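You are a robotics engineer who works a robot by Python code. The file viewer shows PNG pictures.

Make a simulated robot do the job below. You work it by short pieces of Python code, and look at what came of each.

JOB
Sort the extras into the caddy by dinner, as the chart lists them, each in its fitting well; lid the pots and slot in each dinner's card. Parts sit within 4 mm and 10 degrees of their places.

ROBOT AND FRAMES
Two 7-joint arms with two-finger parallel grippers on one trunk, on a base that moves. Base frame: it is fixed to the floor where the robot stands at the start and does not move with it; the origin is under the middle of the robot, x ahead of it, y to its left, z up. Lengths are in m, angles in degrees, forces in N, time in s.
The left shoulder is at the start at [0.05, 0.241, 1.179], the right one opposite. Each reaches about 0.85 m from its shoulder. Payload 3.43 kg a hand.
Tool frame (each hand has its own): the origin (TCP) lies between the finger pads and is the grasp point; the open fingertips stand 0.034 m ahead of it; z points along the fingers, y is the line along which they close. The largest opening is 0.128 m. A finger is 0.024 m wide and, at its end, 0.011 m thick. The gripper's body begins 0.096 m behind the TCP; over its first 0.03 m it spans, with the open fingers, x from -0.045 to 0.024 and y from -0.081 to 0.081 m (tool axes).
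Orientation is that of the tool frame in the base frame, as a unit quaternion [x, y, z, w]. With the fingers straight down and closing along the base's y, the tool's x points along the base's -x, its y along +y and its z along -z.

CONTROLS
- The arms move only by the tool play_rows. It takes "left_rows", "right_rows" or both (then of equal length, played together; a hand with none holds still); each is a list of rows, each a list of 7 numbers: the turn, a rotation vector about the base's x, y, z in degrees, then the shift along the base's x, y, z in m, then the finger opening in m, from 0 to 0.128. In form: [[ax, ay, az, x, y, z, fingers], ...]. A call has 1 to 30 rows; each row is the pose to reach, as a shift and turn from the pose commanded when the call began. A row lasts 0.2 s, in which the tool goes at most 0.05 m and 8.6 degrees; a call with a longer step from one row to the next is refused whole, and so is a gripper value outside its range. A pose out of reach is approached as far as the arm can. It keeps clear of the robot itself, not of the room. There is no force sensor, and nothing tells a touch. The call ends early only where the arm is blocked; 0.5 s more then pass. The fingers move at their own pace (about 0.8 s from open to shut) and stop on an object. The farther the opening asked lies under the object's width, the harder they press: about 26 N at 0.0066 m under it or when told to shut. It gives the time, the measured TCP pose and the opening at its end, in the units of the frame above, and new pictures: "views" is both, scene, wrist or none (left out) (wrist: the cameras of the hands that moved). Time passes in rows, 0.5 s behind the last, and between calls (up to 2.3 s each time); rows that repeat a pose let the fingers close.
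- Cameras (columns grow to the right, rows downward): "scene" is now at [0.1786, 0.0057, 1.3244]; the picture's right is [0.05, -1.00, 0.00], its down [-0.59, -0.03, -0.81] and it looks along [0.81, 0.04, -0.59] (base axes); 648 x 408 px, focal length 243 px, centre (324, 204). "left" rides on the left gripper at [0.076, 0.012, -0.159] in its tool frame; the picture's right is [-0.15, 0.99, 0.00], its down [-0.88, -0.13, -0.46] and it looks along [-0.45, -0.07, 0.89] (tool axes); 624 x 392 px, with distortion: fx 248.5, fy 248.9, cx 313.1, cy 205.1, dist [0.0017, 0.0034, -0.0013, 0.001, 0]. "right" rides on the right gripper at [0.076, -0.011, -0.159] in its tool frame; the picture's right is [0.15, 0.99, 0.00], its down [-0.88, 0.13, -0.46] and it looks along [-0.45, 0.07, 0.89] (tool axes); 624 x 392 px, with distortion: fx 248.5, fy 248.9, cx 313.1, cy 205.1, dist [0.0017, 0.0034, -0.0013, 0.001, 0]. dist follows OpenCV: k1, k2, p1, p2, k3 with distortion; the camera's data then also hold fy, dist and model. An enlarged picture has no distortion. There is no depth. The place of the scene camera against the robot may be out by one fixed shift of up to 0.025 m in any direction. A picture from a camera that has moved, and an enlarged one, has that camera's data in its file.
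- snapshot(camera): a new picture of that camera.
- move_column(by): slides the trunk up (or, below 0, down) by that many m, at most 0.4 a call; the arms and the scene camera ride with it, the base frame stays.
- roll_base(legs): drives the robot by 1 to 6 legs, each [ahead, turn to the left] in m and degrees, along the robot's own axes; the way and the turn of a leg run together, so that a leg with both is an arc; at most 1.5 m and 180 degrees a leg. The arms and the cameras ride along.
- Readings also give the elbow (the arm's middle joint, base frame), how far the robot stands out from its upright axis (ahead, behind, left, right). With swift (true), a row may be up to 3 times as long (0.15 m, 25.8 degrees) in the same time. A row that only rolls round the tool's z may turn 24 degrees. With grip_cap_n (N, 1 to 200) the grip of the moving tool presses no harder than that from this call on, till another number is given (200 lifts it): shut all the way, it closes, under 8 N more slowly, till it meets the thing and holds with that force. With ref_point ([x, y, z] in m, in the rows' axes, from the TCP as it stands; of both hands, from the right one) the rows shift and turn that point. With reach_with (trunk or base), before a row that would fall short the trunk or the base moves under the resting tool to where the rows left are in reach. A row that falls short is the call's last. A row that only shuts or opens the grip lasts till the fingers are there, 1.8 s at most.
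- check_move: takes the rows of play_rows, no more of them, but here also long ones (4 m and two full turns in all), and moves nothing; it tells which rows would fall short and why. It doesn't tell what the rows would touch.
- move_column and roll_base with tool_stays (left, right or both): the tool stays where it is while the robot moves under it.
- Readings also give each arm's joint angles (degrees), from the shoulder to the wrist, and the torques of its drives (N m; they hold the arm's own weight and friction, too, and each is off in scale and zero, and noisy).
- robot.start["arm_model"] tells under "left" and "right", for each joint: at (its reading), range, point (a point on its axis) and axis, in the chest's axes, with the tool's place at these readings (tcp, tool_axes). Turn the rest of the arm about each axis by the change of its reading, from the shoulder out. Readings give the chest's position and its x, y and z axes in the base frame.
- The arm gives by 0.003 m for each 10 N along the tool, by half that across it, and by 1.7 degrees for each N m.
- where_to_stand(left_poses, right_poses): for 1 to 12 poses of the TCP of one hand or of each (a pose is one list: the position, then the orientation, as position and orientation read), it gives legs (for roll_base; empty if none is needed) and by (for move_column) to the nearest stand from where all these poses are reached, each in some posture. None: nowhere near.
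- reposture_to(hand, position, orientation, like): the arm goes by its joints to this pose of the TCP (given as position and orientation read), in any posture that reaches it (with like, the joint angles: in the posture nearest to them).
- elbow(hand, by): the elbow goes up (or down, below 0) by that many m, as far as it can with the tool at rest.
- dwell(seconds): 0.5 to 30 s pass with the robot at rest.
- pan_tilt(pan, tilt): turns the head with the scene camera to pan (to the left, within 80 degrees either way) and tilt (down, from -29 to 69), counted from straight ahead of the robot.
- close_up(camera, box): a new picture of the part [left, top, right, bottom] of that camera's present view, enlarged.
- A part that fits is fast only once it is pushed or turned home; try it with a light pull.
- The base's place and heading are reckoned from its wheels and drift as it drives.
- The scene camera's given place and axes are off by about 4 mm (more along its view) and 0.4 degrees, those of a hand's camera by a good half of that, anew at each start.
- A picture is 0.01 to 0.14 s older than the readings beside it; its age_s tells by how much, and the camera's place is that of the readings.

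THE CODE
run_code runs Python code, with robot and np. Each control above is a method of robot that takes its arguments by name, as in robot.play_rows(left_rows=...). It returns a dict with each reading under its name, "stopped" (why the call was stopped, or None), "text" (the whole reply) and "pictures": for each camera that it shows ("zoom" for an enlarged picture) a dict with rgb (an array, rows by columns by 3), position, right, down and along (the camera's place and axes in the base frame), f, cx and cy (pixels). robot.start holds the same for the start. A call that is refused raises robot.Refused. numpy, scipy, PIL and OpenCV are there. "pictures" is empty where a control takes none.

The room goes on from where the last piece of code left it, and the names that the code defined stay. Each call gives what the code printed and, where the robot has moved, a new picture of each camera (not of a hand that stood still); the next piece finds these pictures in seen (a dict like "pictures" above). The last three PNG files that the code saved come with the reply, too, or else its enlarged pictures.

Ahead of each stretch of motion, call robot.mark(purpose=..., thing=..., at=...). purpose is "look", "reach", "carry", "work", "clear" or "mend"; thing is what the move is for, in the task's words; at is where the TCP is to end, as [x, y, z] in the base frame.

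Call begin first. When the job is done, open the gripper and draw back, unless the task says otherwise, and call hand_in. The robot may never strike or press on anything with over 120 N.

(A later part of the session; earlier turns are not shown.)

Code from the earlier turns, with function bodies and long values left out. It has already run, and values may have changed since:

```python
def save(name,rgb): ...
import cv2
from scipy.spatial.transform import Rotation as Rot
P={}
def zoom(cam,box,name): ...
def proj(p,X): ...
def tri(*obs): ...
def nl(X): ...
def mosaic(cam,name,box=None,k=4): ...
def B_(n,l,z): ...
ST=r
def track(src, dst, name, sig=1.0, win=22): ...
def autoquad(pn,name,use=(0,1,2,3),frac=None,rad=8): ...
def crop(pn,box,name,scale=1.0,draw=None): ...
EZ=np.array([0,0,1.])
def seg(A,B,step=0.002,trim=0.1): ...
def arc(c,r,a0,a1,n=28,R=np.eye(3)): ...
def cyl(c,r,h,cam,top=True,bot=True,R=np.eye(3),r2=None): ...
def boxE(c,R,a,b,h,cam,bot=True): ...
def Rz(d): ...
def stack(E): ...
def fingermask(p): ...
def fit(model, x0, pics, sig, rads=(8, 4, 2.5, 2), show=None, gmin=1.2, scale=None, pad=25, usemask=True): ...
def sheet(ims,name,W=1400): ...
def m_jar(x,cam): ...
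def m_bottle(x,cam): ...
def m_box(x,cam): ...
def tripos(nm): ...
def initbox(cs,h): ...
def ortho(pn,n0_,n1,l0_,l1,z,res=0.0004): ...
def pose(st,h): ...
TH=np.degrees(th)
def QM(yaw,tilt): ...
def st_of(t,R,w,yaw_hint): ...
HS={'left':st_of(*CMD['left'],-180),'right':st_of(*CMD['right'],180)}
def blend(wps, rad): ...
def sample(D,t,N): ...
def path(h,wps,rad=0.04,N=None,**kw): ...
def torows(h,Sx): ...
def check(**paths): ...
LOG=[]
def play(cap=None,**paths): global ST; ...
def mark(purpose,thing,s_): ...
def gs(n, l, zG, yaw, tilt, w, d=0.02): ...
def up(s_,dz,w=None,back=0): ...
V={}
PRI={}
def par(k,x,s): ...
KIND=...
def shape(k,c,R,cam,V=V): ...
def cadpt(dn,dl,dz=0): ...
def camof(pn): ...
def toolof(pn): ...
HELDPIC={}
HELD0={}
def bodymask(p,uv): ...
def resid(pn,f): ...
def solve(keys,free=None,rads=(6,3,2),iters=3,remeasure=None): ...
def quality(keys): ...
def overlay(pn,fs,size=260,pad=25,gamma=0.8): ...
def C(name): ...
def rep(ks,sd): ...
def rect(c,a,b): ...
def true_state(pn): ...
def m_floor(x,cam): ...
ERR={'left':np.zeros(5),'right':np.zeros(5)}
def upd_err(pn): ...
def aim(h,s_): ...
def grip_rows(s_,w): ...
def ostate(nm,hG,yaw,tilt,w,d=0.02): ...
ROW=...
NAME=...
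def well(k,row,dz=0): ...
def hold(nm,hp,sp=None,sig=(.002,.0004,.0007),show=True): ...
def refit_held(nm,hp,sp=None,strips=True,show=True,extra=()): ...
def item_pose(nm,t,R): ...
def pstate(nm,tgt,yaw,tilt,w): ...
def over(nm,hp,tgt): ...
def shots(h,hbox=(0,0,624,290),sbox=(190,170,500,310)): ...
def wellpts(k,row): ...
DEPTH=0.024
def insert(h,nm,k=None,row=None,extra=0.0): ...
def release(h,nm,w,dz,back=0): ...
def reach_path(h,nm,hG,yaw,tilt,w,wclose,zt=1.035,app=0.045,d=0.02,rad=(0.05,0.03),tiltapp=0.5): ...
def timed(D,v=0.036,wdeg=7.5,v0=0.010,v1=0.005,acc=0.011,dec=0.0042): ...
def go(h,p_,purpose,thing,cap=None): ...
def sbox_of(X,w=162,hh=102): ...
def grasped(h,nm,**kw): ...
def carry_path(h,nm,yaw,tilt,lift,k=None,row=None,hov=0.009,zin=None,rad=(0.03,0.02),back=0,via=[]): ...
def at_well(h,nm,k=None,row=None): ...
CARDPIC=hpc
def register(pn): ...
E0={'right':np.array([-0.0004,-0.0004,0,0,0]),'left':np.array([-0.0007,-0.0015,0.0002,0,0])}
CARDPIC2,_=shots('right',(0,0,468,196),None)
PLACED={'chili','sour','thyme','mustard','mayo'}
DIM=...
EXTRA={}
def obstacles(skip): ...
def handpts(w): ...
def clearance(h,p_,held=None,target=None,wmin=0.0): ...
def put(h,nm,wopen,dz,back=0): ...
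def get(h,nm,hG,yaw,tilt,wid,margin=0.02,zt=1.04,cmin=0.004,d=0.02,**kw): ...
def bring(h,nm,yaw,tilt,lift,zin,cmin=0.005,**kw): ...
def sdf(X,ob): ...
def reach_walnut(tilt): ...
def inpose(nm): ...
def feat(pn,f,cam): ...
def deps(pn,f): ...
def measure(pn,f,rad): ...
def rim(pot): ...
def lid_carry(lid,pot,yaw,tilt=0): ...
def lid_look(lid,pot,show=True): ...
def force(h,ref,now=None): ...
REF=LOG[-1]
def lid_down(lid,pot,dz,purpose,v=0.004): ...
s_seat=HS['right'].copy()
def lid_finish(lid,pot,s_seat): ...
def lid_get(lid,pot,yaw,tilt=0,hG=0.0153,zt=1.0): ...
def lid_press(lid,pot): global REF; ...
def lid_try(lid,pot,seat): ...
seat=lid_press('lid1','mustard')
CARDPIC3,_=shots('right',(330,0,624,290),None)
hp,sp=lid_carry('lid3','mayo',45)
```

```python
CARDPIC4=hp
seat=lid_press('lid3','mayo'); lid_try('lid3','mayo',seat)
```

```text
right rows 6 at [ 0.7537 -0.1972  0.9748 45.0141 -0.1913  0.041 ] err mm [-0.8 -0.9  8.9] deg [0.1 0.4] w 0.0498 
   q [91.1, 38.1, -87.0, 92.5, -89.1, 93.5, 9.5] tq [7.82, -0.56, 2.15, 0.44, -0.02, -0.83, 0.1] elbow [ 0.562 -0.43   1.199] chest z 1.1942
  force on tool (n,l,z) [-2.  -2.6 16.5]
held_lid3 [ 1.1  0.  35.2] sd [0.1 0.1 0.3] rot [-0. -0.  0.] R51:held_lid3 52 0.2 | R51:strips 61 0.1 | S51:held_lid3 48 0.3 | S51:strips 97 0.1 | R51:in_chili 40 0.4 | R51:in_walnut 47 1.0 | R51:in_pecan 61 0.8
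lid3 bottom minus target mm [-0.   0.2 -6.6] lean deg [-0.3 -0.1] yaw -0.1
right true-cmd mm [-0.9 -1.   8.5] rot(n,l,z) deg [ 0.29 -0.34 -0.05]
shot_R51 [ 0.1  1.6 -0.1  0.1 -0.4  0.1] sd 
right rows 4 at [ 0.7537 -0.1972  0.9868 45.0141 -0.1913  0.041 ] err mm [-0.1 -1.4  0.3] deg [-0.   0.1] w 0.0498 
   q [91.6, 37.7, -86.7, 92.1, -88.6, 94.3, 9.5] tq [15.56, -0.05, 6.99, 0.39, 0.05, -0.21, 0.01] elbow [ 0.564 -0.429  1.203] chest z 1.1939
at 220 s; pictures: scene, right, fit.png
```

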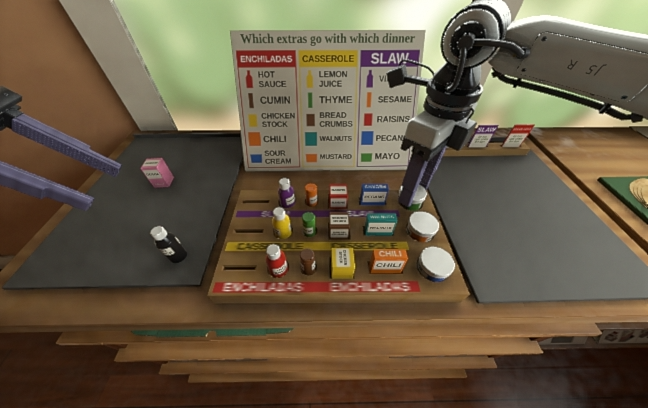

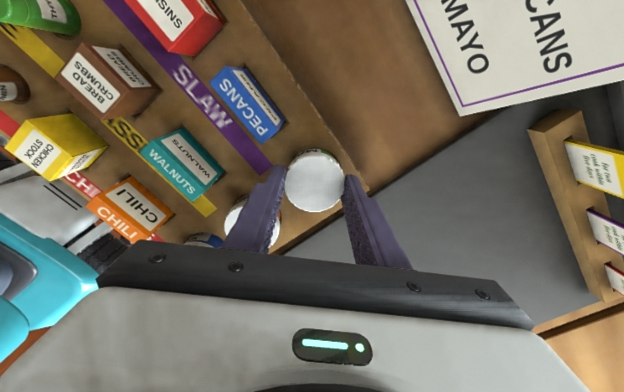

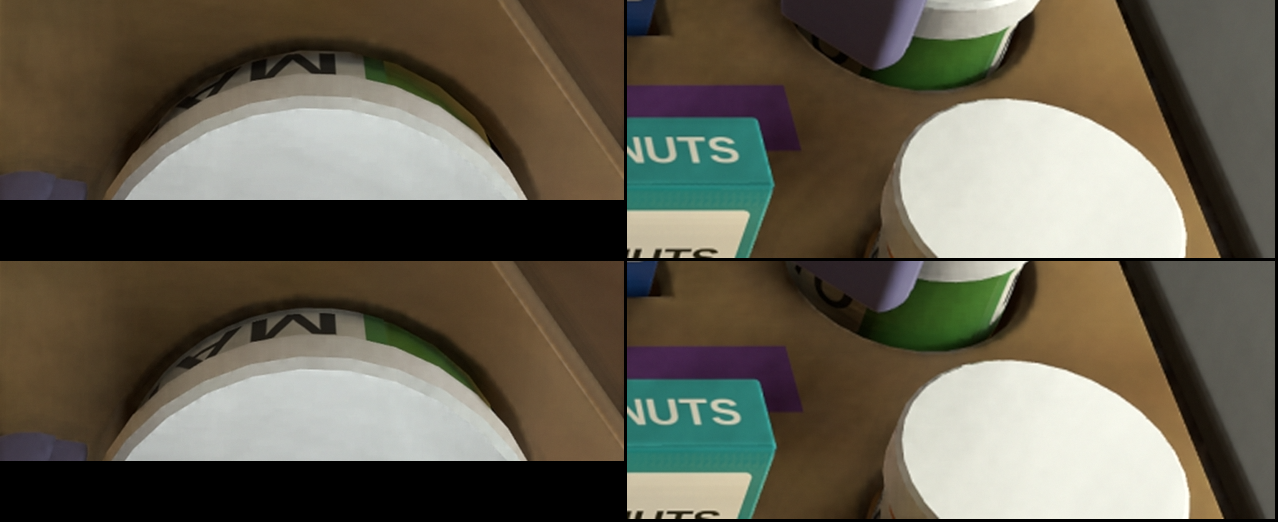

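```python
lid_finish('lid3','mayo',up(seat,-0.0003))
print(CARDPIC,CARDPIC2,CARDPIC3,CARDPIC4)
a_=crop('S3',[1680,120,2180,320],None,2.0); b_=crop(CARDPIC2,[100,300,1750,720],None,0.85); c_=crop(CARDPIC,[1330,0,2130,1250],None,0.55)
sheet([b_,a_,],'fit.png',1450); save('a.png',c_)
```

```text
right rows 2 at [ 0.7537 -0.1972  0.9825 45.0141 -0.1913  0.041 ] err mm [-2.1 -0.7  1.4] deg [-0.   0.2] w 0.0498 
   q [91.2, 37.9, -86.9, 92.2, -88.9, 93.8, 9.5] tq [14.21, -0.01, 5.95, 0.26, -0.06, -0.33, 0.08] elbow [ 0.562 -0.43   1.201] chest z 1.194
right rows 4 at [ 0.7537 -0.1972  1.0175 45.0141 -0.1913  0.063 ] err mm [ 0.7 -0.5  0.4] deg [-0.   0.2] w 0.063 
   q [94.2, 37.3, -85.0, 91.5, -86.5, 97.3, 9.6] tq [15.22, -0.69, 6.69, -0.62, 0.06, 0.08, -0.04] elbow [ 0.567 -0.428  1.214] chest z 1.1939
R12 R15 R49 R50
at 222 s; pictures: scene, right, fit.png, a.png
```

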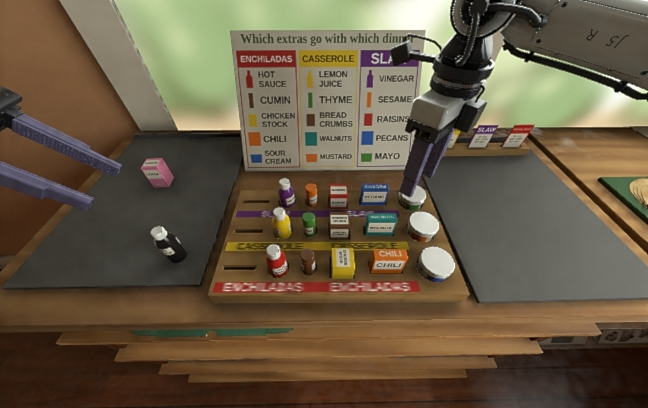

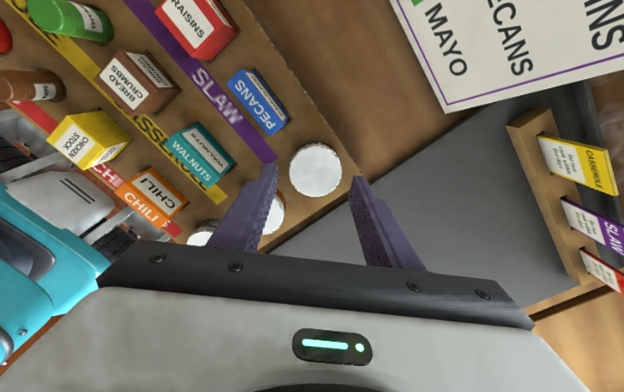

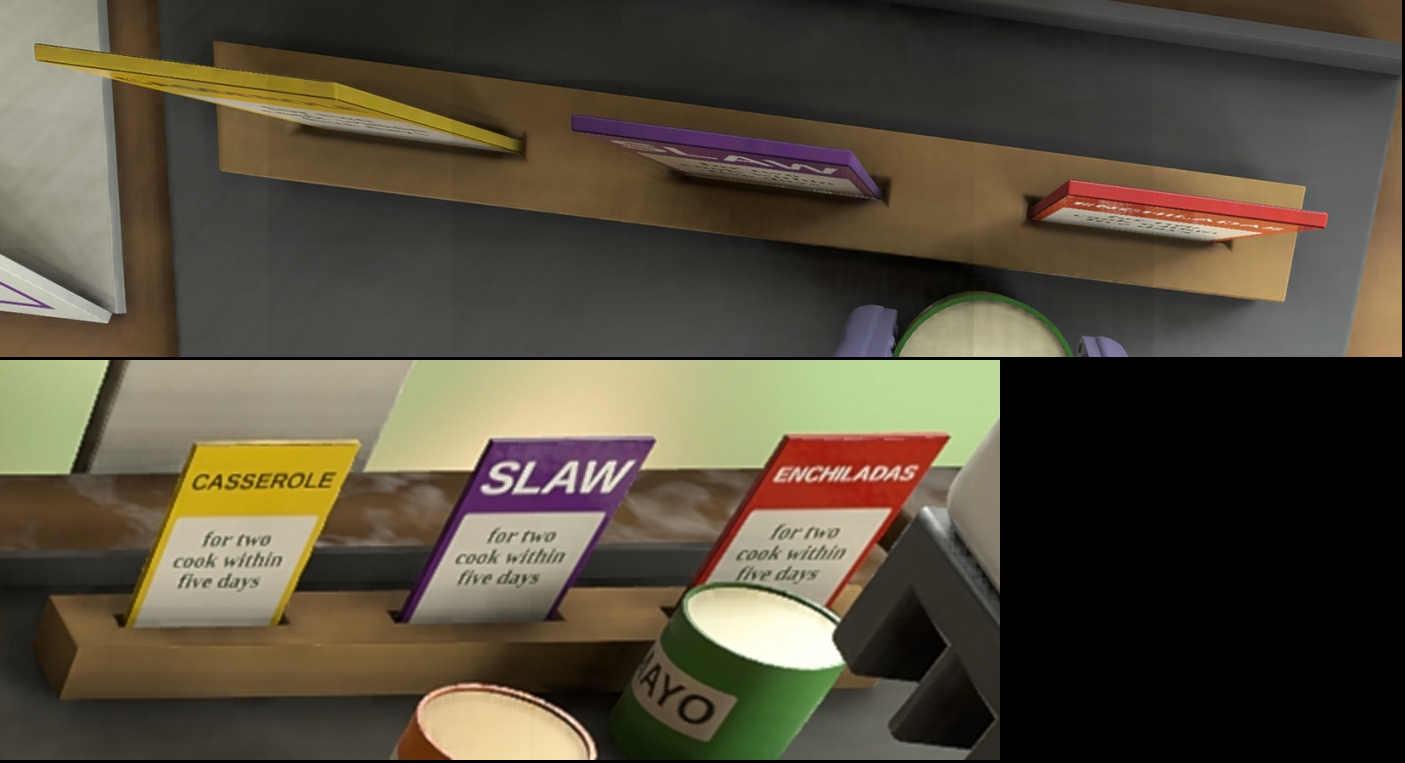

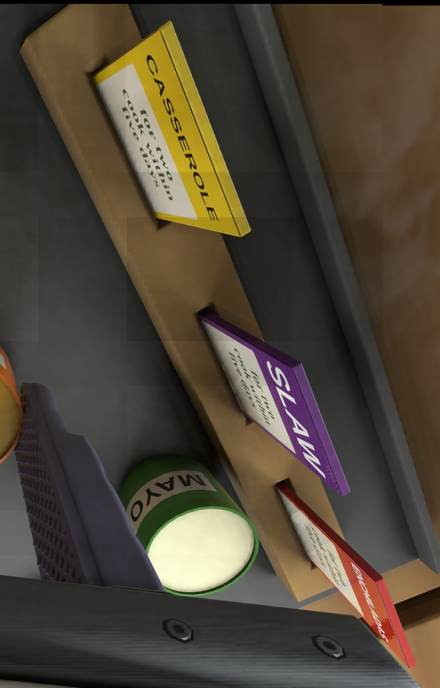

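```python
S3=C('S3'); R15=C('R15'); R12=C('R12')
s3=lambda u,v:(S3,1680+u/2,120+(v-360)/2); r15=lambda u,v:(R15,100+u/.85,300+v/.85); r12=lambda u,v:(R12,1330+u/.55,v/.55)
T={}
for nm,ob in {'Ctl':[s3(193,444),r15(35,59),r12(162,25)],'Ctr':[s3(360,443),r15(333,99),r12(241,236)],'Stl':[s3(490,440),r15(572,130),r12(291,362)],'Str':[s3(654,439),r15(847,166),r12(340,494)],'Etl':[s3(784,437),r15(1069,196)],'Etr':[s3(947,436),r15(1326,228)],
  'rackFL':[s3(77,645),r15(220,171),r12(22,48)],'rackBL':[s3(51,596),r15(214,42)],'rackFR':[r15(1284,301),r12(301,601)]}.items():
    X,e=tri(*ob); T[nm]=nl(X); print(nm,T[nm],e)
```

```text
Ctl [ 0.9538 -0.3099  0.9877] [0.0003, 0.0, 0.0003]
Ctr [ 0.9542 -0.3598  0.9881] [0.0002, 0.0004, 0.0003]
Stl [ 0.9555 -0.3997  0.9875] [0.0005, 0.0004, 0.0005]
Str [ 0.956  -0.4494  0.9878] [0.0002, 0.0003, 0.0005]
Etl [ 0.9574 -0.4902  0.9877] [0.0007, 0.0007]
Etr [ 0.9585 -0.54    0.9875] [0.0005, 0.0005]
rackFL [ 0.9385 -0.2912  0.9264] [0.0013, 0.001, 0.0021]
rackBL [ 0.969  -0.2904  0.9258] [0.0005, 0.0005]
rackFR [ 0.9455 -0.5598  0.9269] [0.0003, 0.0003]
at 222 s; pictures: none, as the robot has not moved
```

```python
par('d_card',[0.050,0.003,0.079],[.0005,.0005,.003]); DIM['card']=(0.025,0.0016,0.080)
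CARD={}; sh=[]
def m_card(x,cam):
    R=Rz(TH)@Rot.from_rotvec(np.radians(x[3:6])).as_matrix()@Rz(90); return boxE(B_(*x[:3])-R[:,2]*0.058,R,x[6],x[7],0.058,cam,bot=False)
for c,pics in [('C',['S3','R15','R12','R50']),('S',['S3','R15','R12','R50']),('E',['S3','R15','R12','R49'])]:
    t=(T[c+'tl']+T[c+'tr'])/2+[0.0015,0,0]
    x,q=fit(m_card,[*t,0,0,1,0.05,0.003],pics,[.002,.002,.002,1.5,1.5,1.5,.0003,.0003],rads=(5,3,2),show=sh,usemask=False,scale=None); CARD[c]=x; print(c,x,q)
sheet(sh,'fit.png')
for c,row,nm in [('E',0,'enchiladas card'),('C',1,'casserole card'),('S',2,'slaw card')]:
    KIND['card'+c]='card'; ROW['card'+c]=row; NAME['card'+c]=nm
    EXTRA['card'+c]=(np.array([*CARD[c][:2],0.909]),np.pi/2,(0.025,0.002,0.079))
EXTRA['rack']=(np.array([0.957,-0.425,0.906]),np.radians(1.3),(0.015,0.135,0.0203))
TILT=dict(C=20,S=23,E=30); ERR['right']=E0['right'].copy()
def card_grasp(c,tilt=None):
    x=CARD[c]; lean=np.radians(x[4]); return gs(x[0]-0.015*lean,x[1],x[2]-0.015,x[5],tilt or TILT[c],0.066)
for c in 'CSE':
  for tilt in ([TILT[c]] if c!='E' else [27,30]):
    g=card_grasp(c,tilt); w=nl(well('slot',ROW['card'+c])); e=gs(w[0],w[1],0.973,0,tilt,0.05); via=e.copy(); via[:3]=[0.78,-0.2,e[2]+0.1]
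    seq=np.array([up(g,0.06),g,up(g,0.09,back=0.0),via,up(e,0.1),up(e,0.03),e,up(e,0.05)])
    print(c,tilt,check(right=seq))
```

```text
C [ 0.955  -0.3352  0.9883 -0.524   0.0053  1.3749  0.0498  0.0034] [0.58, 0.55, 0.54, 0.37]
S [ 0.9569 -0.4253  0.9882  0.3693  0.0338  2.3735  0.0497  0.0027] [0.52, 0.54, 0.71, 0.21]
E [ 0.9586 -0.5153  0.9882  0.0687 -0.126   1.2655  0.0495  0.0024] [0.46, 0.64, 0.8, 0.14]
C 20 every row is in reach
S 23 every row is in reach
E 27 every row is in reach
E 30 every row is in reach
at 222 s; pictures: scene, fit.png
```

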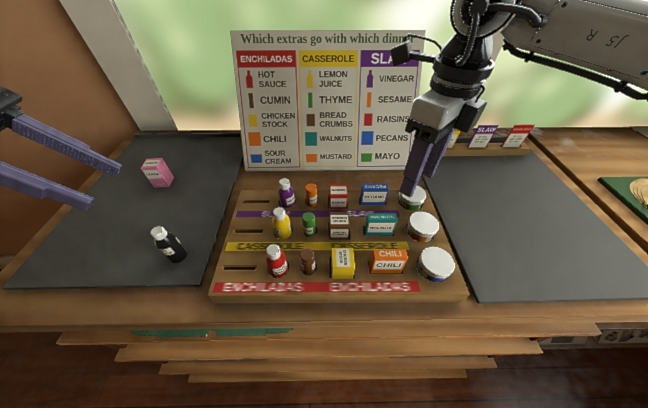

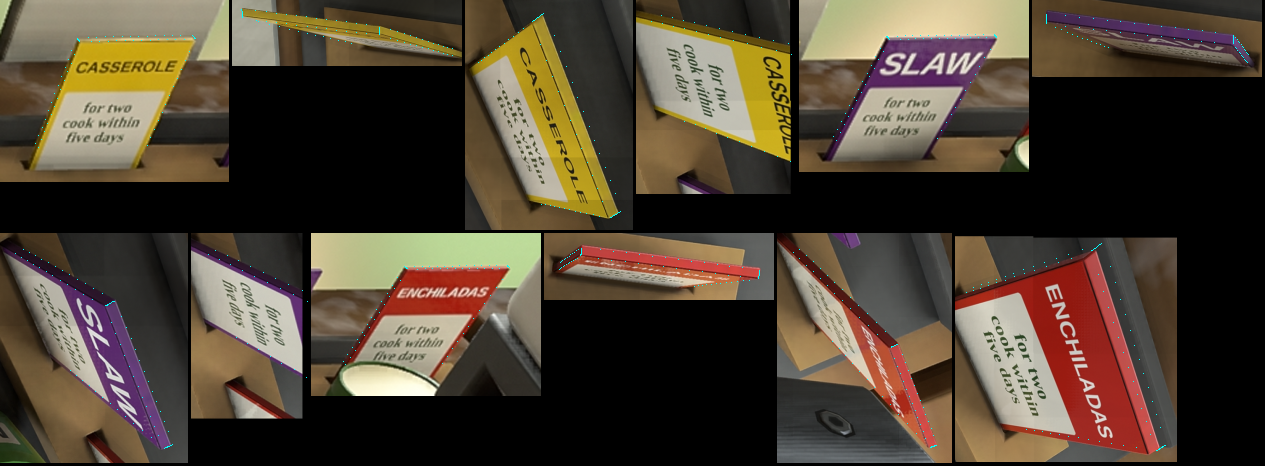

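```python
for c in CARD: CARD[c][3:6]=[0,0,1.3]
_deps2=deps
def deps(pn,f): return _deps2(pn,f)+(['d_card'] if f.startswith('held_card') else [])
def card_get(c,via=None):
    nm='card'+c; g=aim('right',card_grasp(c)); v=-nl(QM(g[3],g[4]*0.7)[:,2]); a_=g.copy(); a_[:3]+=v*(0.062)/v[2]
    p_=path('right',([via] if via is not None else [])+[a_,g],([0.12] if via is not None else [])+[0.03]); p_=np.vstack([p_,p_[-1:],grip_rows(g,0.040)])
    if clearance('right',p_[:-1])<0.005: raise RuntimeError('tight')
    go('right',p_,'reach',NAME[nm],cap=16)
    if abs(ST['right_width']-0.0495)>0.002: print('odd width')
    hp,sp=shots('right',(160,80,470,270),sbox_of(B_(*CARD[c][:3])))
    t,R=toolof(hp); f='held_'+nm; x=R.T@(B_(*CARD[c][:3])-EZ*V['d_card'][2]-t); print('by map',(x*1000).round(1)); x[1]=0
    HELD0[f]=R.T@Rz(TH+90+1.3); par(f,[*x,0,0,0],[.002,.0004,.001,.012,.012,.02]); refit_held(nm,hp,sp,strips=False); upd_err(hp); ERR['right']=E0['right'].copy(); return hp,sp
E0['right']=np.array([-0.0005,-0.0003,0.0001,0,0]); ERR['right']=E0['right'].copy()
via=(HS['right']+card_grasp('C'))/2; via[:3]=[0.83,-0.29,1.04]
hp,sp=card_get('C',via)
```

```text
clear: hand-cardC 8@12, hand-cardS 16@12, hand-pecan 21@0, hand-mayo 26@0, hand-rack 30@12, hand-mustard 31@0 of 14
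right rows 15 at [ 0.9487 -0.3351  0.992   1.3    20.      0.04  ] err mm [ 0.8 -0.6 -1. ] deg [-0.2 -0.1] w 0.0489 
   q [89.2, 33.0, -83.3, 50.4, -100.1, 75.2, 16.7] tq [18.04, 0.16, 5.31, 0.7, -0.02, -0.39, 0.02] elbow [ 0.578 -0.406  1.194] chest z 1.1939
by map [-22.7   0.5  78. ]
held_cardC [-22.8   0.2  78.6] sd [0.3 0.3 0.7] rot [0.4 0.2 0.1] R52:held_cardC 68 0.2 | S52:held_cardC 60 0.4
right true-cmd mm [ 0.9 -0.4 -1.7] rot(n,l,z) deg [ 0.12  0.15 -0.17]
at 226 s; pictures: scene, right, fit.png
```

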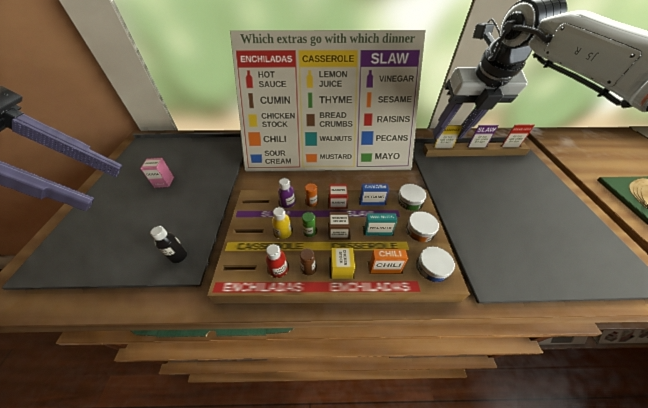

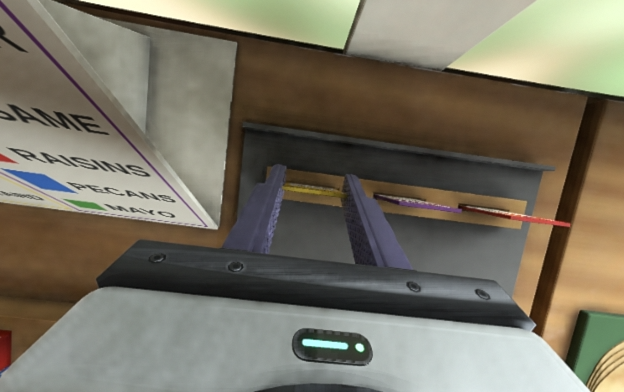

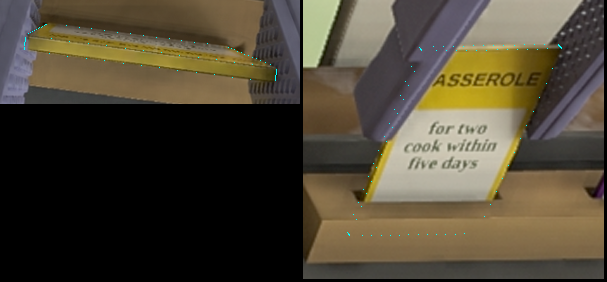

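```python
def card_bring(c):
    nm='card'+c; s0=HS['right']; EXTRA.pop(nm,None); row=ROW[nm]
    e=aim('right',pstate(nm,well('slot',row,0.010),0,s0[4],s0[5])); via=(s0+e)/2; via[:3]=[0.78,-0.2 if c=='C' else -0.25,s0[2]+0.10]
    b_=up(e,0.066); p_=path('right',[up(s0,0.075),via,b_,e],[0.035,0.12,0.018],v0=0.007)
    if clearance('right',p_,nm,wmin=0.049)<0.004: raise RuntimeError('tight')
    go('right',p_,'carry',NAME[nm]); return card_look(c)
def card_look(c,free_d=True):
    nm='card'+c; f='held_'+nm; row=ROW[nm]; hp,sp=shots('right',(0,0,624,270),(190,150,440,300)); lp='L'+hp[1:]; mosaic('left',lp,[200,0,420,150]); register(lp)
    for pn in(hp,sp,lp): HELDPIC[pn]=hp
    keys=[(pn,g_) for pn in(hp,sp,lp) for g_ in(f,'strips')]+[(hp,'in_'+n) for n in('hot','lemon','vinegar')]; fr={f,'d_card'}|{'shot_'+pn for pn in(hp,sp,lp)}
    PRI[f][1][:3]=[.003,.0004,.003]
    sd=solve(keys,free=lambda d:d in fr,rads=(9,6,3,2)); print(quality(keys)); rep([f,'d_card','shot_'+hp],sd); over(nm,hp,well('slot',row)); upd_err(hp)
    sheet([overlay(pn,[f,wellpts('slot',row)],380) for pn in (hp,sp,lp)],'fit.png'); return hp,sp
hp,sp=card_bring('C')
```

```text
clear: item-caddy 10@22, hand-lemon 14@22, item-lemon 20@16, hand-cardS 25@0, item-rack 27@2, item-vinegar 33@15 of 23
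right rows 23 at [ 0.6743  0.1198  1.0247 -0.2488 20.2585  0.04  ] err mm [-0.8 -0.1  1.7] deg [0. 0.] w 0.0489 
   q [100.5, -10.4, -89.5, 85.4, -99.8, 91.6, 95.8] tq [13.85, 1.99, 6.75, -0.84, -0.38, 0.11, 0.07] elbow [ 0.602 -0.18   1.249] chest z 1.1917
R53:held_cardC 71 0.2 | R53:strips 108 0.1 | S53:held_cardC 67 0.3 | S53:strips 166 0.1 | L53:held_cardC 49 0.2 | L53:strips 110 0.1 | R53:in_lemon 38 0.2 | R53:in_vinegar 65 0.5
held_cardC [-22.6   0.2  80.1   0.2  -2.   -1.7] sd [0.1 0.2 0.3 1.6 2.9 3.2]
d_card [49.6  2.7 79.8] sd [0.2 0.1 0.3]
shot_R53 [ 0.8 -0.5  0.8 -0.5  0.2 -0.5] sd [0.2 0.1 0.2 0.5 0.7 0.2]
cardC bottom minus target mm [ 0.8  1.1 10. ] lean deg [-0.5 -0. ] yaw -0.1
right true-cmd mm [-0.6  0.7  1.4] rot(n,l,z) deg [ 0.03 -0.14  0.11]
at 231 s; pictures: scene, right, fit.png
```

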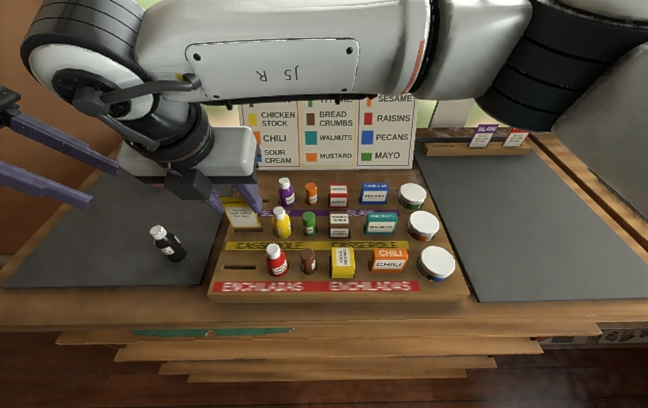

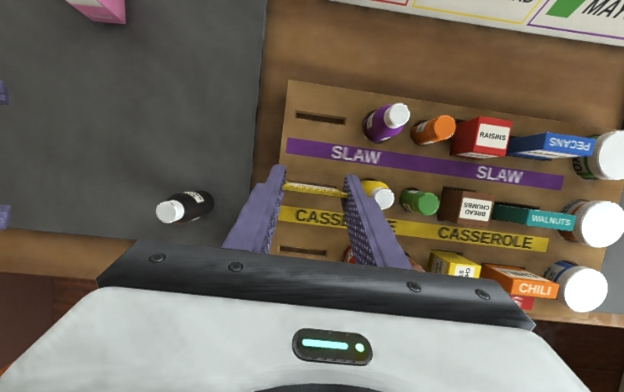

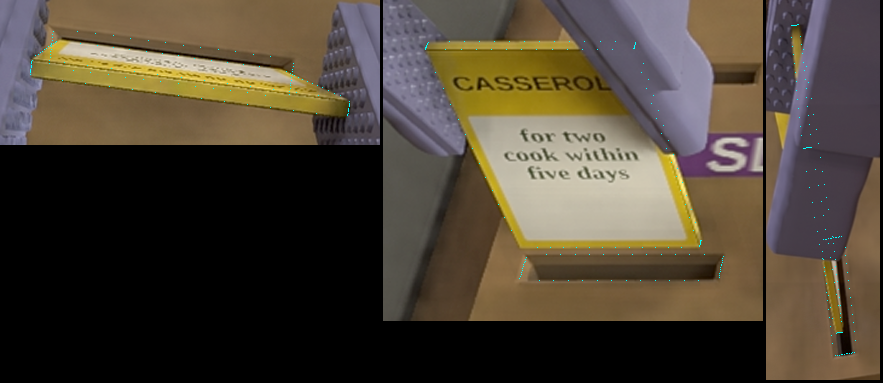

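```python
def card_put(c,dz=0.045):
    global REF
    nm='card'+c; REF=LOG[-1]; insert('right',nm,k='slot'); force('right',REF); PLACED.add(nm)
    s0=HS['right'].copy(); s0[5]=0.059; print('at release',end=''); clearance('right',np.array([s0,up(s0,dz)]))
    release('right',nm,0.059,dz); ERR['right']=E0['right'].copy()
    EXTRA[nm]=(nl(well('slot',ROW[nm],-DEPTH)),np.pi/2,(0.025,0.002,0.080))
card_put('C',0.055)
```

```text
right rows 5 at [ 0.6742  0.1188  0.991  -0.1262 19.7268  0.04  ] err mm [-0.4  0.4 -0.2] deg [-0.1  0.1] w 0.0489 
   q [97.3, -10.1, -92.6, 86.3, -102.3, 88.9, 97.0] tq [13.15, 1.39, 6.18, -0.29, -0.26, 0.03, 0.08] elbow [ 0.607 -0.181  1.231] chest z 1.1918
  force on tool (n,l,z) [ 0.  -0.3  1.9]
at release  clear: hand-lemon 3@0, hand-caddy 22@0, hand-hot 42@0, hand-vinegar 46@0, hand-mat 49@0, hand-thyme 58@0 of 2
right rows 5 at [ 0.6742  0.1188  1.046  -0.1262 19.7268  0.059 ] err mm [-0.4 -0.7 -0.6] deg [0.  0.1] w 0.0591 
   q [102.2, -10.0, -87.5, 84.6, -97.9, 93.1, 94.5] tq [13.72, 1.38, 6.16, -0.94, -0.42, 0.1, 0.08] elbow [ 0.6   -0.183  1.256] chest z 1.1917
at 234 s; pictures: scene, right
```

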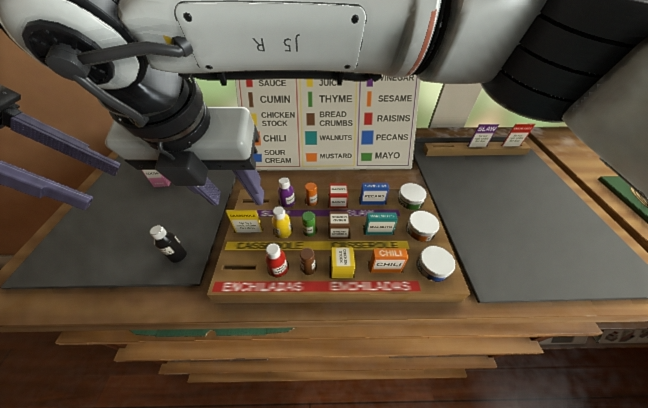

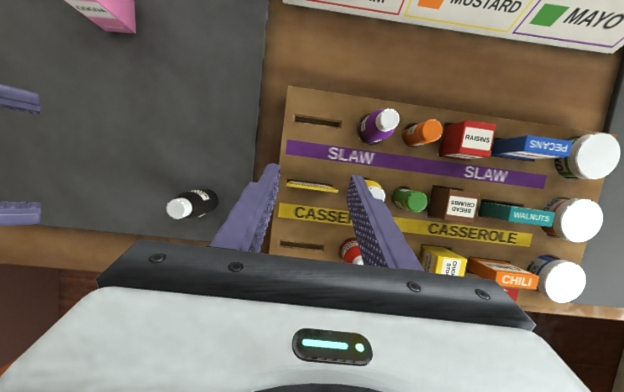

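```python
par('d_card',V['d_card'],[.0001,.0001,.0002])
via=(HS['right']+card_grasp('S'))/2; via[:3]=[0.80,-0.22,1.052]
hp,sp=card_get('S',via)
if abs(ST['right_width']-0.049)>0.002: raise RuntimeError('grip')
hp,sp=card_bring('S')
```

```text
clear: hand-cardS 8@22, hand-cardE 16@22, hand-cardC 21@0, hand-lemon 21@0, hand-rack 29@22, hand-vinegar 30@4 of 24
right rows 25 at [ 0.9496 -0.4252  0.9915  1.3    23.      0.04  ] err mm [-0.9  0.3 -0.3] deg [-0.1 -0.2] w 0.0492 
   q [90.5, 39.7, -86.3, 45.9, -94.7, 70.4, 5.2] tq [17.88, 0.17, 5.08, 0.45, -0.01, -0.45, 0.05] elbow [ 0.559 -0.44   1.193] chest z 1.1905
by map [-24.8  -0.3  79.6]
held_cardS [-25.3   0.   79.5] sd [0.8 0.4 0.6] rot [-0.  -0.   0.2] R54:held_cardS 48 0.3 | S54:held_cardS 57 0.6
right true-cmd mm [-0.9 -0.3 -0.4] rot(n,l,z) deg [-0.16  0.08 -0.02]
  clear: item-caddy 10@24, hand-vinegar 14@24, item-vinegar 20@19, item-rack 25@2, hand-cardE 25@0, hand-rack 32@0 of 25
right rows 25 at [ 0.7464  0.1198  1.0262 -0.1143 22.9055  0.04  ] err mm [-0.3 -0.9 -0.3] deg [-0.1  0.1] w 0.0492 
   q [100.6, -10.8, -92.3, 73.4, -101.7, 86.4, 85.0] tq [14.8, 1.46, 5.94, -0.77, -0.49, -0.08, 0.1] elbow [ 0.601 -0.176  1.243] chest z 1.1908
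R55:held_cardS 84 0.3 | R55:strips 47 0.1 | S55:held_cardS 90 0.4 | S55:strips 166 0.1 | L55:held_cardS 40 1.0 | L55:strips 125 0.1 | R55:in_lemon 1 0.8 | R55:in_vinegar 45 0.5
held_cardS [-25.4  -0.1  80.4  -3.7   2.    1.1] sd [0.2 0.2 0.3 1.7 3.  2.8]
d_card [49.6  2.8 79.8] sd [0.1 0.1 0.2]
shot_R55 [ 0.4  0.6  0.7 -0.1  0.  -0.3] sd [0.2 0.2 0.3 0.7 0.8 0.3]
cardS bottom minus target mm [0.1 0.5 8.9] lean deg [-0.3 -0.4] yaw -0.1
right true-cmd mm [-0.8 -0.5 -0.2] rot(n,l,z) deg [ 0.37 -0.13 -0.02]
at 246 s; pictures: scene, right, fit.png
```

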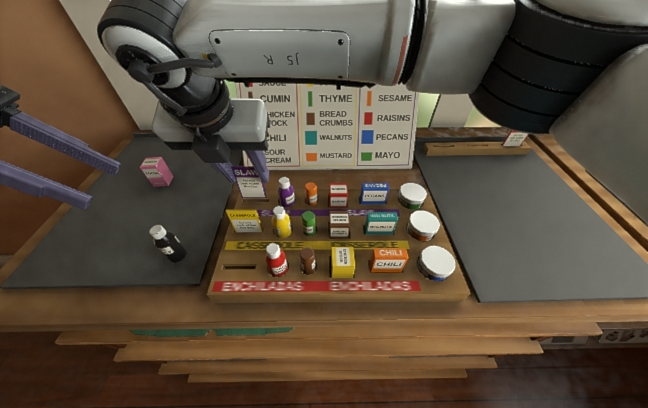

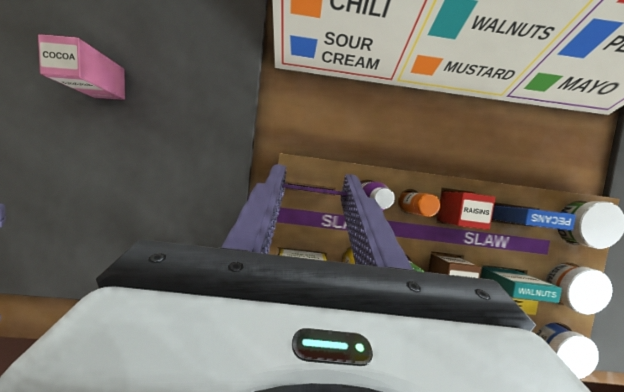

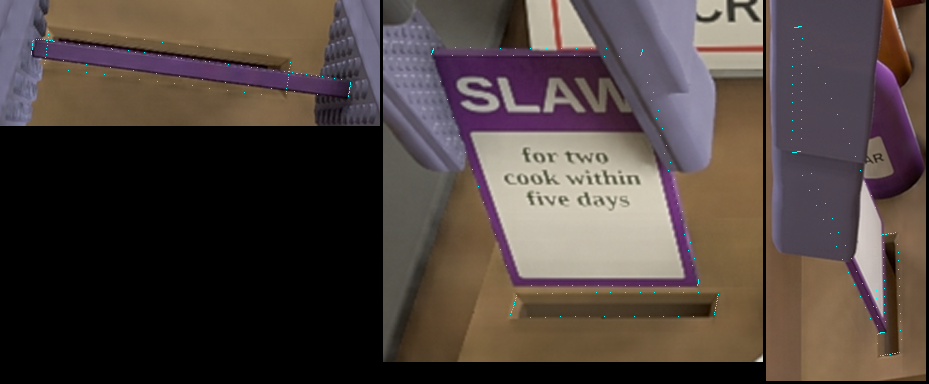

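```python
card_put('S',0.055)
TILT['E']=29
via=(HS['right']+card_grasp('E'))/2; via[:3]=[0.81,-0.24,1.05]
hp,sp=card_get('E',via)
```

```text
right rows 5 at [ 0.7468  0.1198  0.9935  0.0013 22.5767  0.04  ] err mm [-1.  -0.5 -1.1] deg [-0.3 -0. ] w 0.0492 
   q [97.5, -10.9, -94.8, 73.7, -103.6, 84.0, 86.2] tq [14.65, 0.72, 5.97, -0.84, -0.44, 0.02, 0.02] elbow [ 0.605 -0.178  1.227] chest z 1.1908
  force on tool (n,l,z) [ 0.4  0.3 -0.2]
at release  clear: hand-vinegar 4@0, hand-caddy 25@0, hand-lemon 41@0, hand-cardC 50@0, hand-mat 52@0, hand-sesame 60@0 of 2
right rows 5 at [ 0.7468  0.1198  1.0485  0.0013 22.5767  0.059 ] err mm [-0.5 -0.6  0.4] deg [-0.3 -0. ] w 0.0591 
   q [102.5, -10.8, -90.3, 71.9, -99.8, 88.2, 83.2] tq [15.1, 1.6, 5.96, -0.9, -0.39, 0.02, 0.11] elbow [ 0.599 -0.18   1.255] chest z 1.1907
  clear: hand-cardE 8@23, hand-vinegar 23@0, hand-cardS 23@0, hand-rack 29@24, hand-sesame 38@2, hand-pecan 43@5 of 26
right rows 27 at [ 0.9494 -0.5152  0.9906  1.3    29.      0.04  ] err mm [ 0.3 -0.8  1. ] deg [-0.2  0. ] w 0.0493 
   q [90.1, 45.1, -87.3, 37.8, -87.4, 63.2, -9.4] tq [16.47, -0.51, 4.56, 0.23, 0.2, -0.41, -0.02] elbow [ 0.539 -0.461  1.191] chest z 1.1862
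by map [-30.6  -0.3  75.9]
held_cardE [-29.8  -0.1  76.1] sd [0.4 0.3 0.7] rot [-0.9 -0.1 -0.1] R56:held_cardE 64 0.4 | S56:held_cardE 52 0.6
right true-cmd mm [-1.1 -1.1 -1.1] rot(n,l,z) deg [ 0.23 -0.05 -0.18]
at 256 s; pictures: scene, right, fit.png
```

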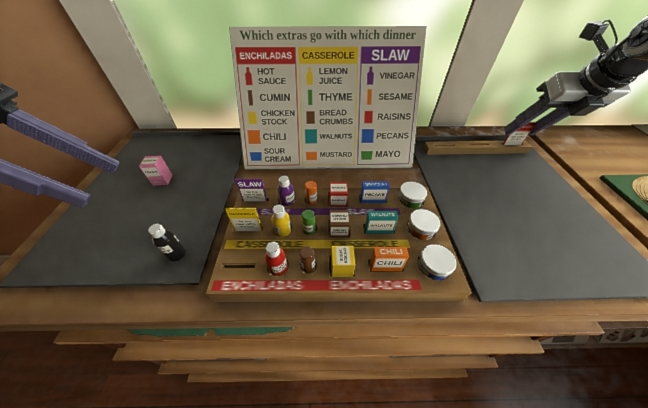

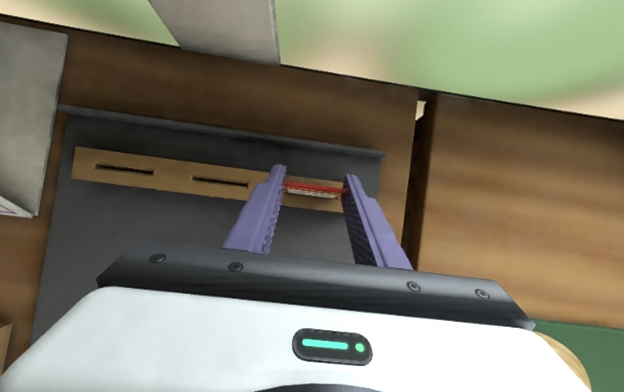

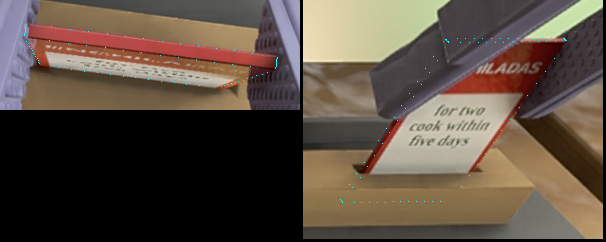

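```python
nm='cardE'; s0=HS['right']; EXTRA.pop(nm,None)
e=aim('right',pstate(nm,well('slot',0,0.010),0,29,s0[5])); print(e); via=(s0+e)/2; via[:3]=[0.715,-0.03,s0[2]+0.10]
p_=path('right',[up(s0,0.08),via,up(e,0.066),e],[0.035,0.12,0.018],v0=0.007); print(len(p_))
if clearance('right',p_,nm,wmin=0.049)<0.004: raise RuntimeError('tight')
go('right',p_,'carry',NAME[nm]); hp,sp=card_look('E')
```

```text
[ 0.5963  0.1195  1.0242 -0.043  28.1812  0.04  ]
29
  clear: item-caddy 10@28, hand-hot 14@28, item-lemon 20@20, item-hot 22@23, item-rack 25@2, item-pecan 31@15 of 29
right rows 29 at [ 0.5963  0.1195  1.0242 -0.043  28.1812  0.04  ] err mm [-0.4 -1.   0.7] deg [ 0.  -0.1] w 0.0493 
   q [108.2, -14.2, -93.0, 101.7, -99.6, 91.2, 116.1] tq [11.3, 2.15, 5.71, -1.75, -0.4, 0.15, 0.07] elbow [ 0.586 -0.159  1.282] chest z 1.1925
R57:held_cardE 66 0.2 | R57:strips 166 0.1 | S57:held_cardE 39 0.2 | S57:strips 150 0.1 | L57:held_cardE 76 0.3 | L57:strips 112 0.1 | R57:in_hot 37 0.2 | R57:in_lemon 64 0.2 | R57:in_vinegar 62 0.5
held_cardE [-31.3   0.3  76.8   0.5   0.3  -3.1] sd [0.1 0.2 0.2 1.7 2.8 3.4]
d_card [49.6  2.7 79.8] sd [0.1 0.1 0.2]
shot_R57 [-0.6 -0.1  0.5 -0.3  1.1  1.3] sd [0.1 0.1 0.1 0.4 0.5 0.2]
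cardE bottom minus target mm [-1.1  0.4  8.6] lean deg [ 1.  -0.1] yaw -0.0
right true-cmd mm [-0.4 -0.   0.2] rot(n,l,z) deg [0.32 0.11 0.05]
at 262 s; pictures: scene, right, fit.png
```

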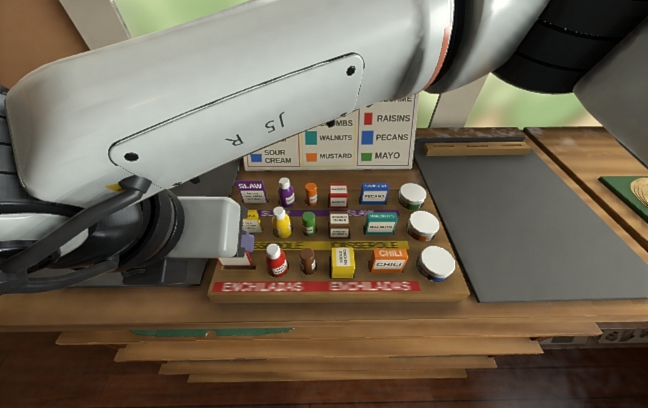

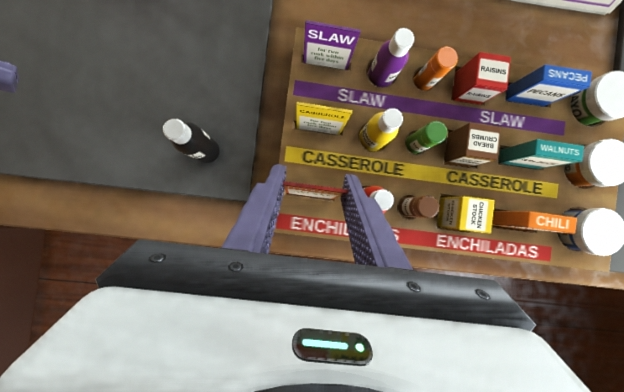

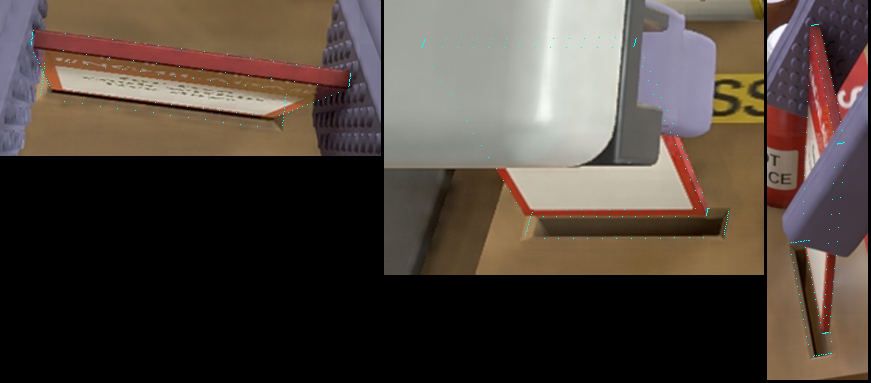

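```python
REF=LOG[-1]; e=aim('right',pstate('cardE',well('slot',0,-DEPTH),HS['right'][3],HS['right'][4],0.04)); print(check(right=path('right',[e])))
insert('right','cardE',k='slot'); force('right',REF); PLACED.add('cardE'); EXTRA['cardE']=(nl(well('slot',0,-DEPTH)),np.pi/2,(0.025,0.002,0.080))
s0=HS['right'].copy(); s0[5]=0.059; HS['right'][5]=0.059
end=np.array([0.70,-0.40,1.10,10,15,0.10]); via=(s0+end)/2; via[:3]=[0.69,0.0,1.075]; via[5]=0.07
p_=np.vstack([s0[None],path('right',[up(s0,0.07),via,end],[0.025,0.1],v0=0.008,v1=0.008,dec=0.008)]); print(len(p_))
if clearance('right',p_)<0.002: raise RuntimeError('tight')
go('right',p_,'clear','enchiladas card',cap=200)
mosaic('scene','SZ',[180,160,504,310],k=6); register('SZ'); mosaic('left','LZ',[180,0,440,150]); register('LZ'); mosaic('right','RZ',[0,60,312,290]); register('RZ')
save('a.png',cv2.resize(P['SZ']['rgb'],None,fx=0.75,fy=0.75,interpolation=cv2.INTER_AREA))
```

```text
every row is in reach
right rows 5 at [ 0.5959  0.1196  0.9916  0.006  29.1969  0.04  ] err mm [-0.1  0.3  0.9] deg [-0.  -0.2] w 0.0493 
   q [105.7, -15.5, -97.4, 102.5, -103.4, 89.0, 119.2] tq [11.16, 2.51, 6.06, -1.21, -0.56, 0.23, 0.06] elbow [ 0.592 -0.154  1.269] chest z 1.1925
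  force on tool (n,l,z) [ 0.   0.  -1.3]
21
  clear: hand-hot 4@0, hand-cardE 4@0, hand-caddy 23@0, hand-lemon 46@0, hand-mat 50@0, hand-cardC 51@6 of 21
right rows 21 at [ 0.7 -0.4  1.1 10.  15.   0.1] err mm [-1.5 -0.7 -0.2] deg [ 0.1 -0.1] w 0.1001 
   q [107.0, 76.3, -83.7, 107.7, -84.4, 96.4, 22.4] tq [9.23, -2.59, 6.21, -0.89, -0.18, -0.31, 0.01] elbow [ 0.395 -0.549  1.219] chest z 1.192
at 269 s; pictures: scene, right, a.png
```

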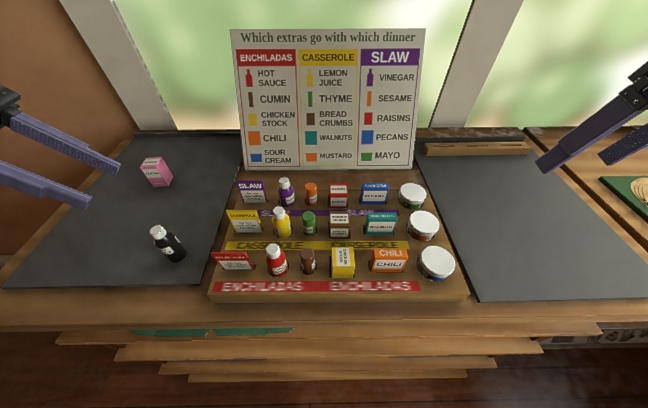

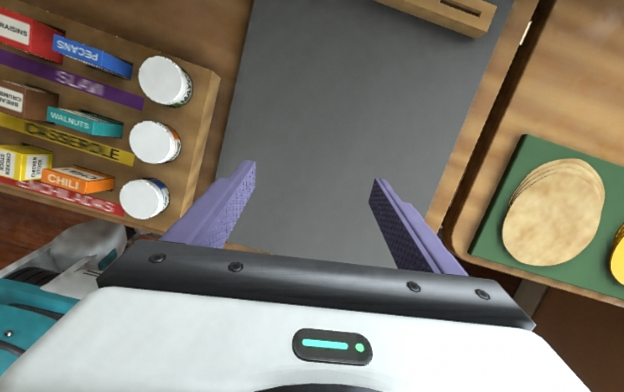

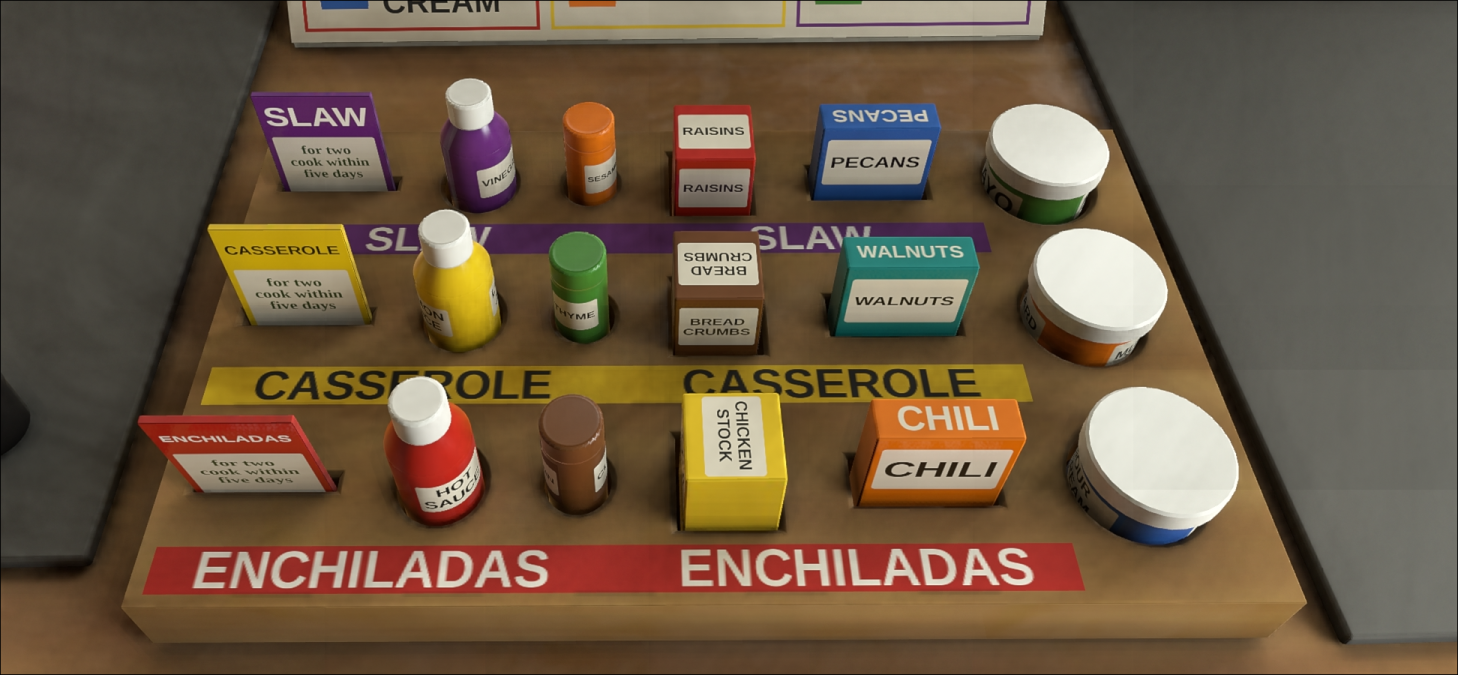

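```python
for c in 'ECS': par('in_card'+c,np.zeros(6),[.0015,.0015,.003,.02,.06,.03])
ks=[(pn,'strips') for pn in('SZ','LZ','RZ')]+[(pn,'in_card'+c) for pn in('SZ','LZ') for c in 'ECS']+[('SZ','in_'+nm) for nm in ROW if KIND[nm] not in('card','pot')]+[('LZ','in_'+nm) for nm in('hot','lemon','vinegar')]+[('RZ','in_'+nm) for nm in('walnut','pecan','chili','raisin','bread','stock')]
sd=solve(ks,free=lambda d:d.startswith('in_') or d in('shot_SZ','shot_LZ','shot_RZ'),rads=(16,10,6,4,2.5))
for nm in ROW:
    if KIND[nm]!='pot': x=V['in_'+nm]; c,R=inpose(nm); mid=nl(c+R[:,2]*DIM[KIND[nm]][-1]/2-well('slot' if KIND[nm]=='card' else KIND[nm],ROW[nm],-DEPTH)-EZ*DIM[KIND[nm]][-1]/2); print(nm,'foot',(x[:3]*1000).round(1),'middle',(mid*1000).round(1),'deg',np.degrees(x[3:]).round(1))
print(quality([k for k in ks if 'card' in k[1]]))
sh=[overlay(pn,['in_card'+c],230) for c in 'ECS' for pn in('SZ','LZ')]
for pot in('sour','mustard','mayo'):
    c0=well('pot',ROW[pot],-DEPTH)+EZ*V['d_pot'][2]
    m=lambda x,cam:shape('lid',c0+B_(*x[:3]),Rot.from_rotvec([np.radians(x[3]),np.radians(x[4]),0]).as_matrix(),cam)
    x,q=fit(m,[0,0,-0.007,0,0],['SZ','RZ'],[.002,.002,.003,3,3],rads=(6,4,2)); print(pot,'lid',(x[:3]*1000).round(1),x[3:].round(1),q)
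mosaic('scene','SY',[110,140,230,275]); register('SY'); sh+=[overlay('SY',[f],200) for f in('soy','cocoa')]
sheet(sh,'fit.png')
```

```text
hot foot [0.1 0.1 0. ] middle [0.1 0.  0. ] deg [ 0.1 -0.  -0. ]
cumin foot [-0.   0.2  0.3] middle [-0.   0.3  0.3] deg [-0.2  0.  -0. ]
stock foot [-0.8 -1.  -0.3] middle [-0.7 -1.1 -0.3] deg [ 0.1  0.1 -0.1]
chili foot [ 0.4 -0.5 -0.1] middle [ 0.5 -0.7 -0.1] deg [ 0.4  0.3 -0.2]
lemon foot [0.1 0.1 0.1] middle [0.1 0.1 0.1] deg [-0.1  0.   0. ]
thyme foot [-0.3  1.  -0.3] middle [-0.3  1.  -0.3] deg [-0. -0.  0.]
bread foot [ 0.3  1.5 -1.1] middle [ 0.3  1.5 -1.1] deg [-0.   0.  -0.7]
walnut foot [-1.1  0.1 -0. ] middle [-1.  -0.1 -0. ] deg [0.4 0.1 0.3]
vinegar foot [ 0.1 -0.9  0.1] middle [ 0.1 -1.   0.1] deg [ 0.2 -0.  -0. ]
sesame foot [-0.2 -0.7 -0.8] middle [-0.2 -0.7 -0.8] deg [ 0.2 -0.  -0. ]
raisin foot [-1.3 -1.5 -5.5] middle [-1.4 -1.6 -5.5] deg [ 0.2 -0.1 -0.7]
pecan foot [-0.4  0.5  0.5] middle [-0.5  0.7  0.5] deg [-0.3 -0.2  0.3]
cardE foot [-0.2  0.7  1.1] middle [-0.5  0.9  1.1] deg [-0.4 -0.4 -1.1]
cardC foot [ 0.4 -0.9 -0.1] middle [ 0.5 -0.8 -0.1] deg [-0.1  0.1 -0.5]
cardS foot [-0.2  0.6 -0.2] middle [-0.4  0.6 -0.2] deg [ 0.1 -0.2  0.4]
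SZ:in_cardE 54 0.5 | SZ:in_cardC 75 0.3 | SZ:in_cardS 75 0.5 | LZ:in_cardE 53 1.3 | LZ:in_cardC 75 0.4 | LZ:in_cardS 75 0.3
sour lid [-1.3 -0.3 -6.8] [-0.4 -0. ] [0.97, 0.85]
mustard lid [ 0.4 -0.3 -6.8] [-0.2 -0.2] [0.92, 0.83]
mayo lid [ 0.6  1.3 -6.7] [-0.3 -0.3] [0.89, 0.68]
at 269 s; pictures: fit.png
```

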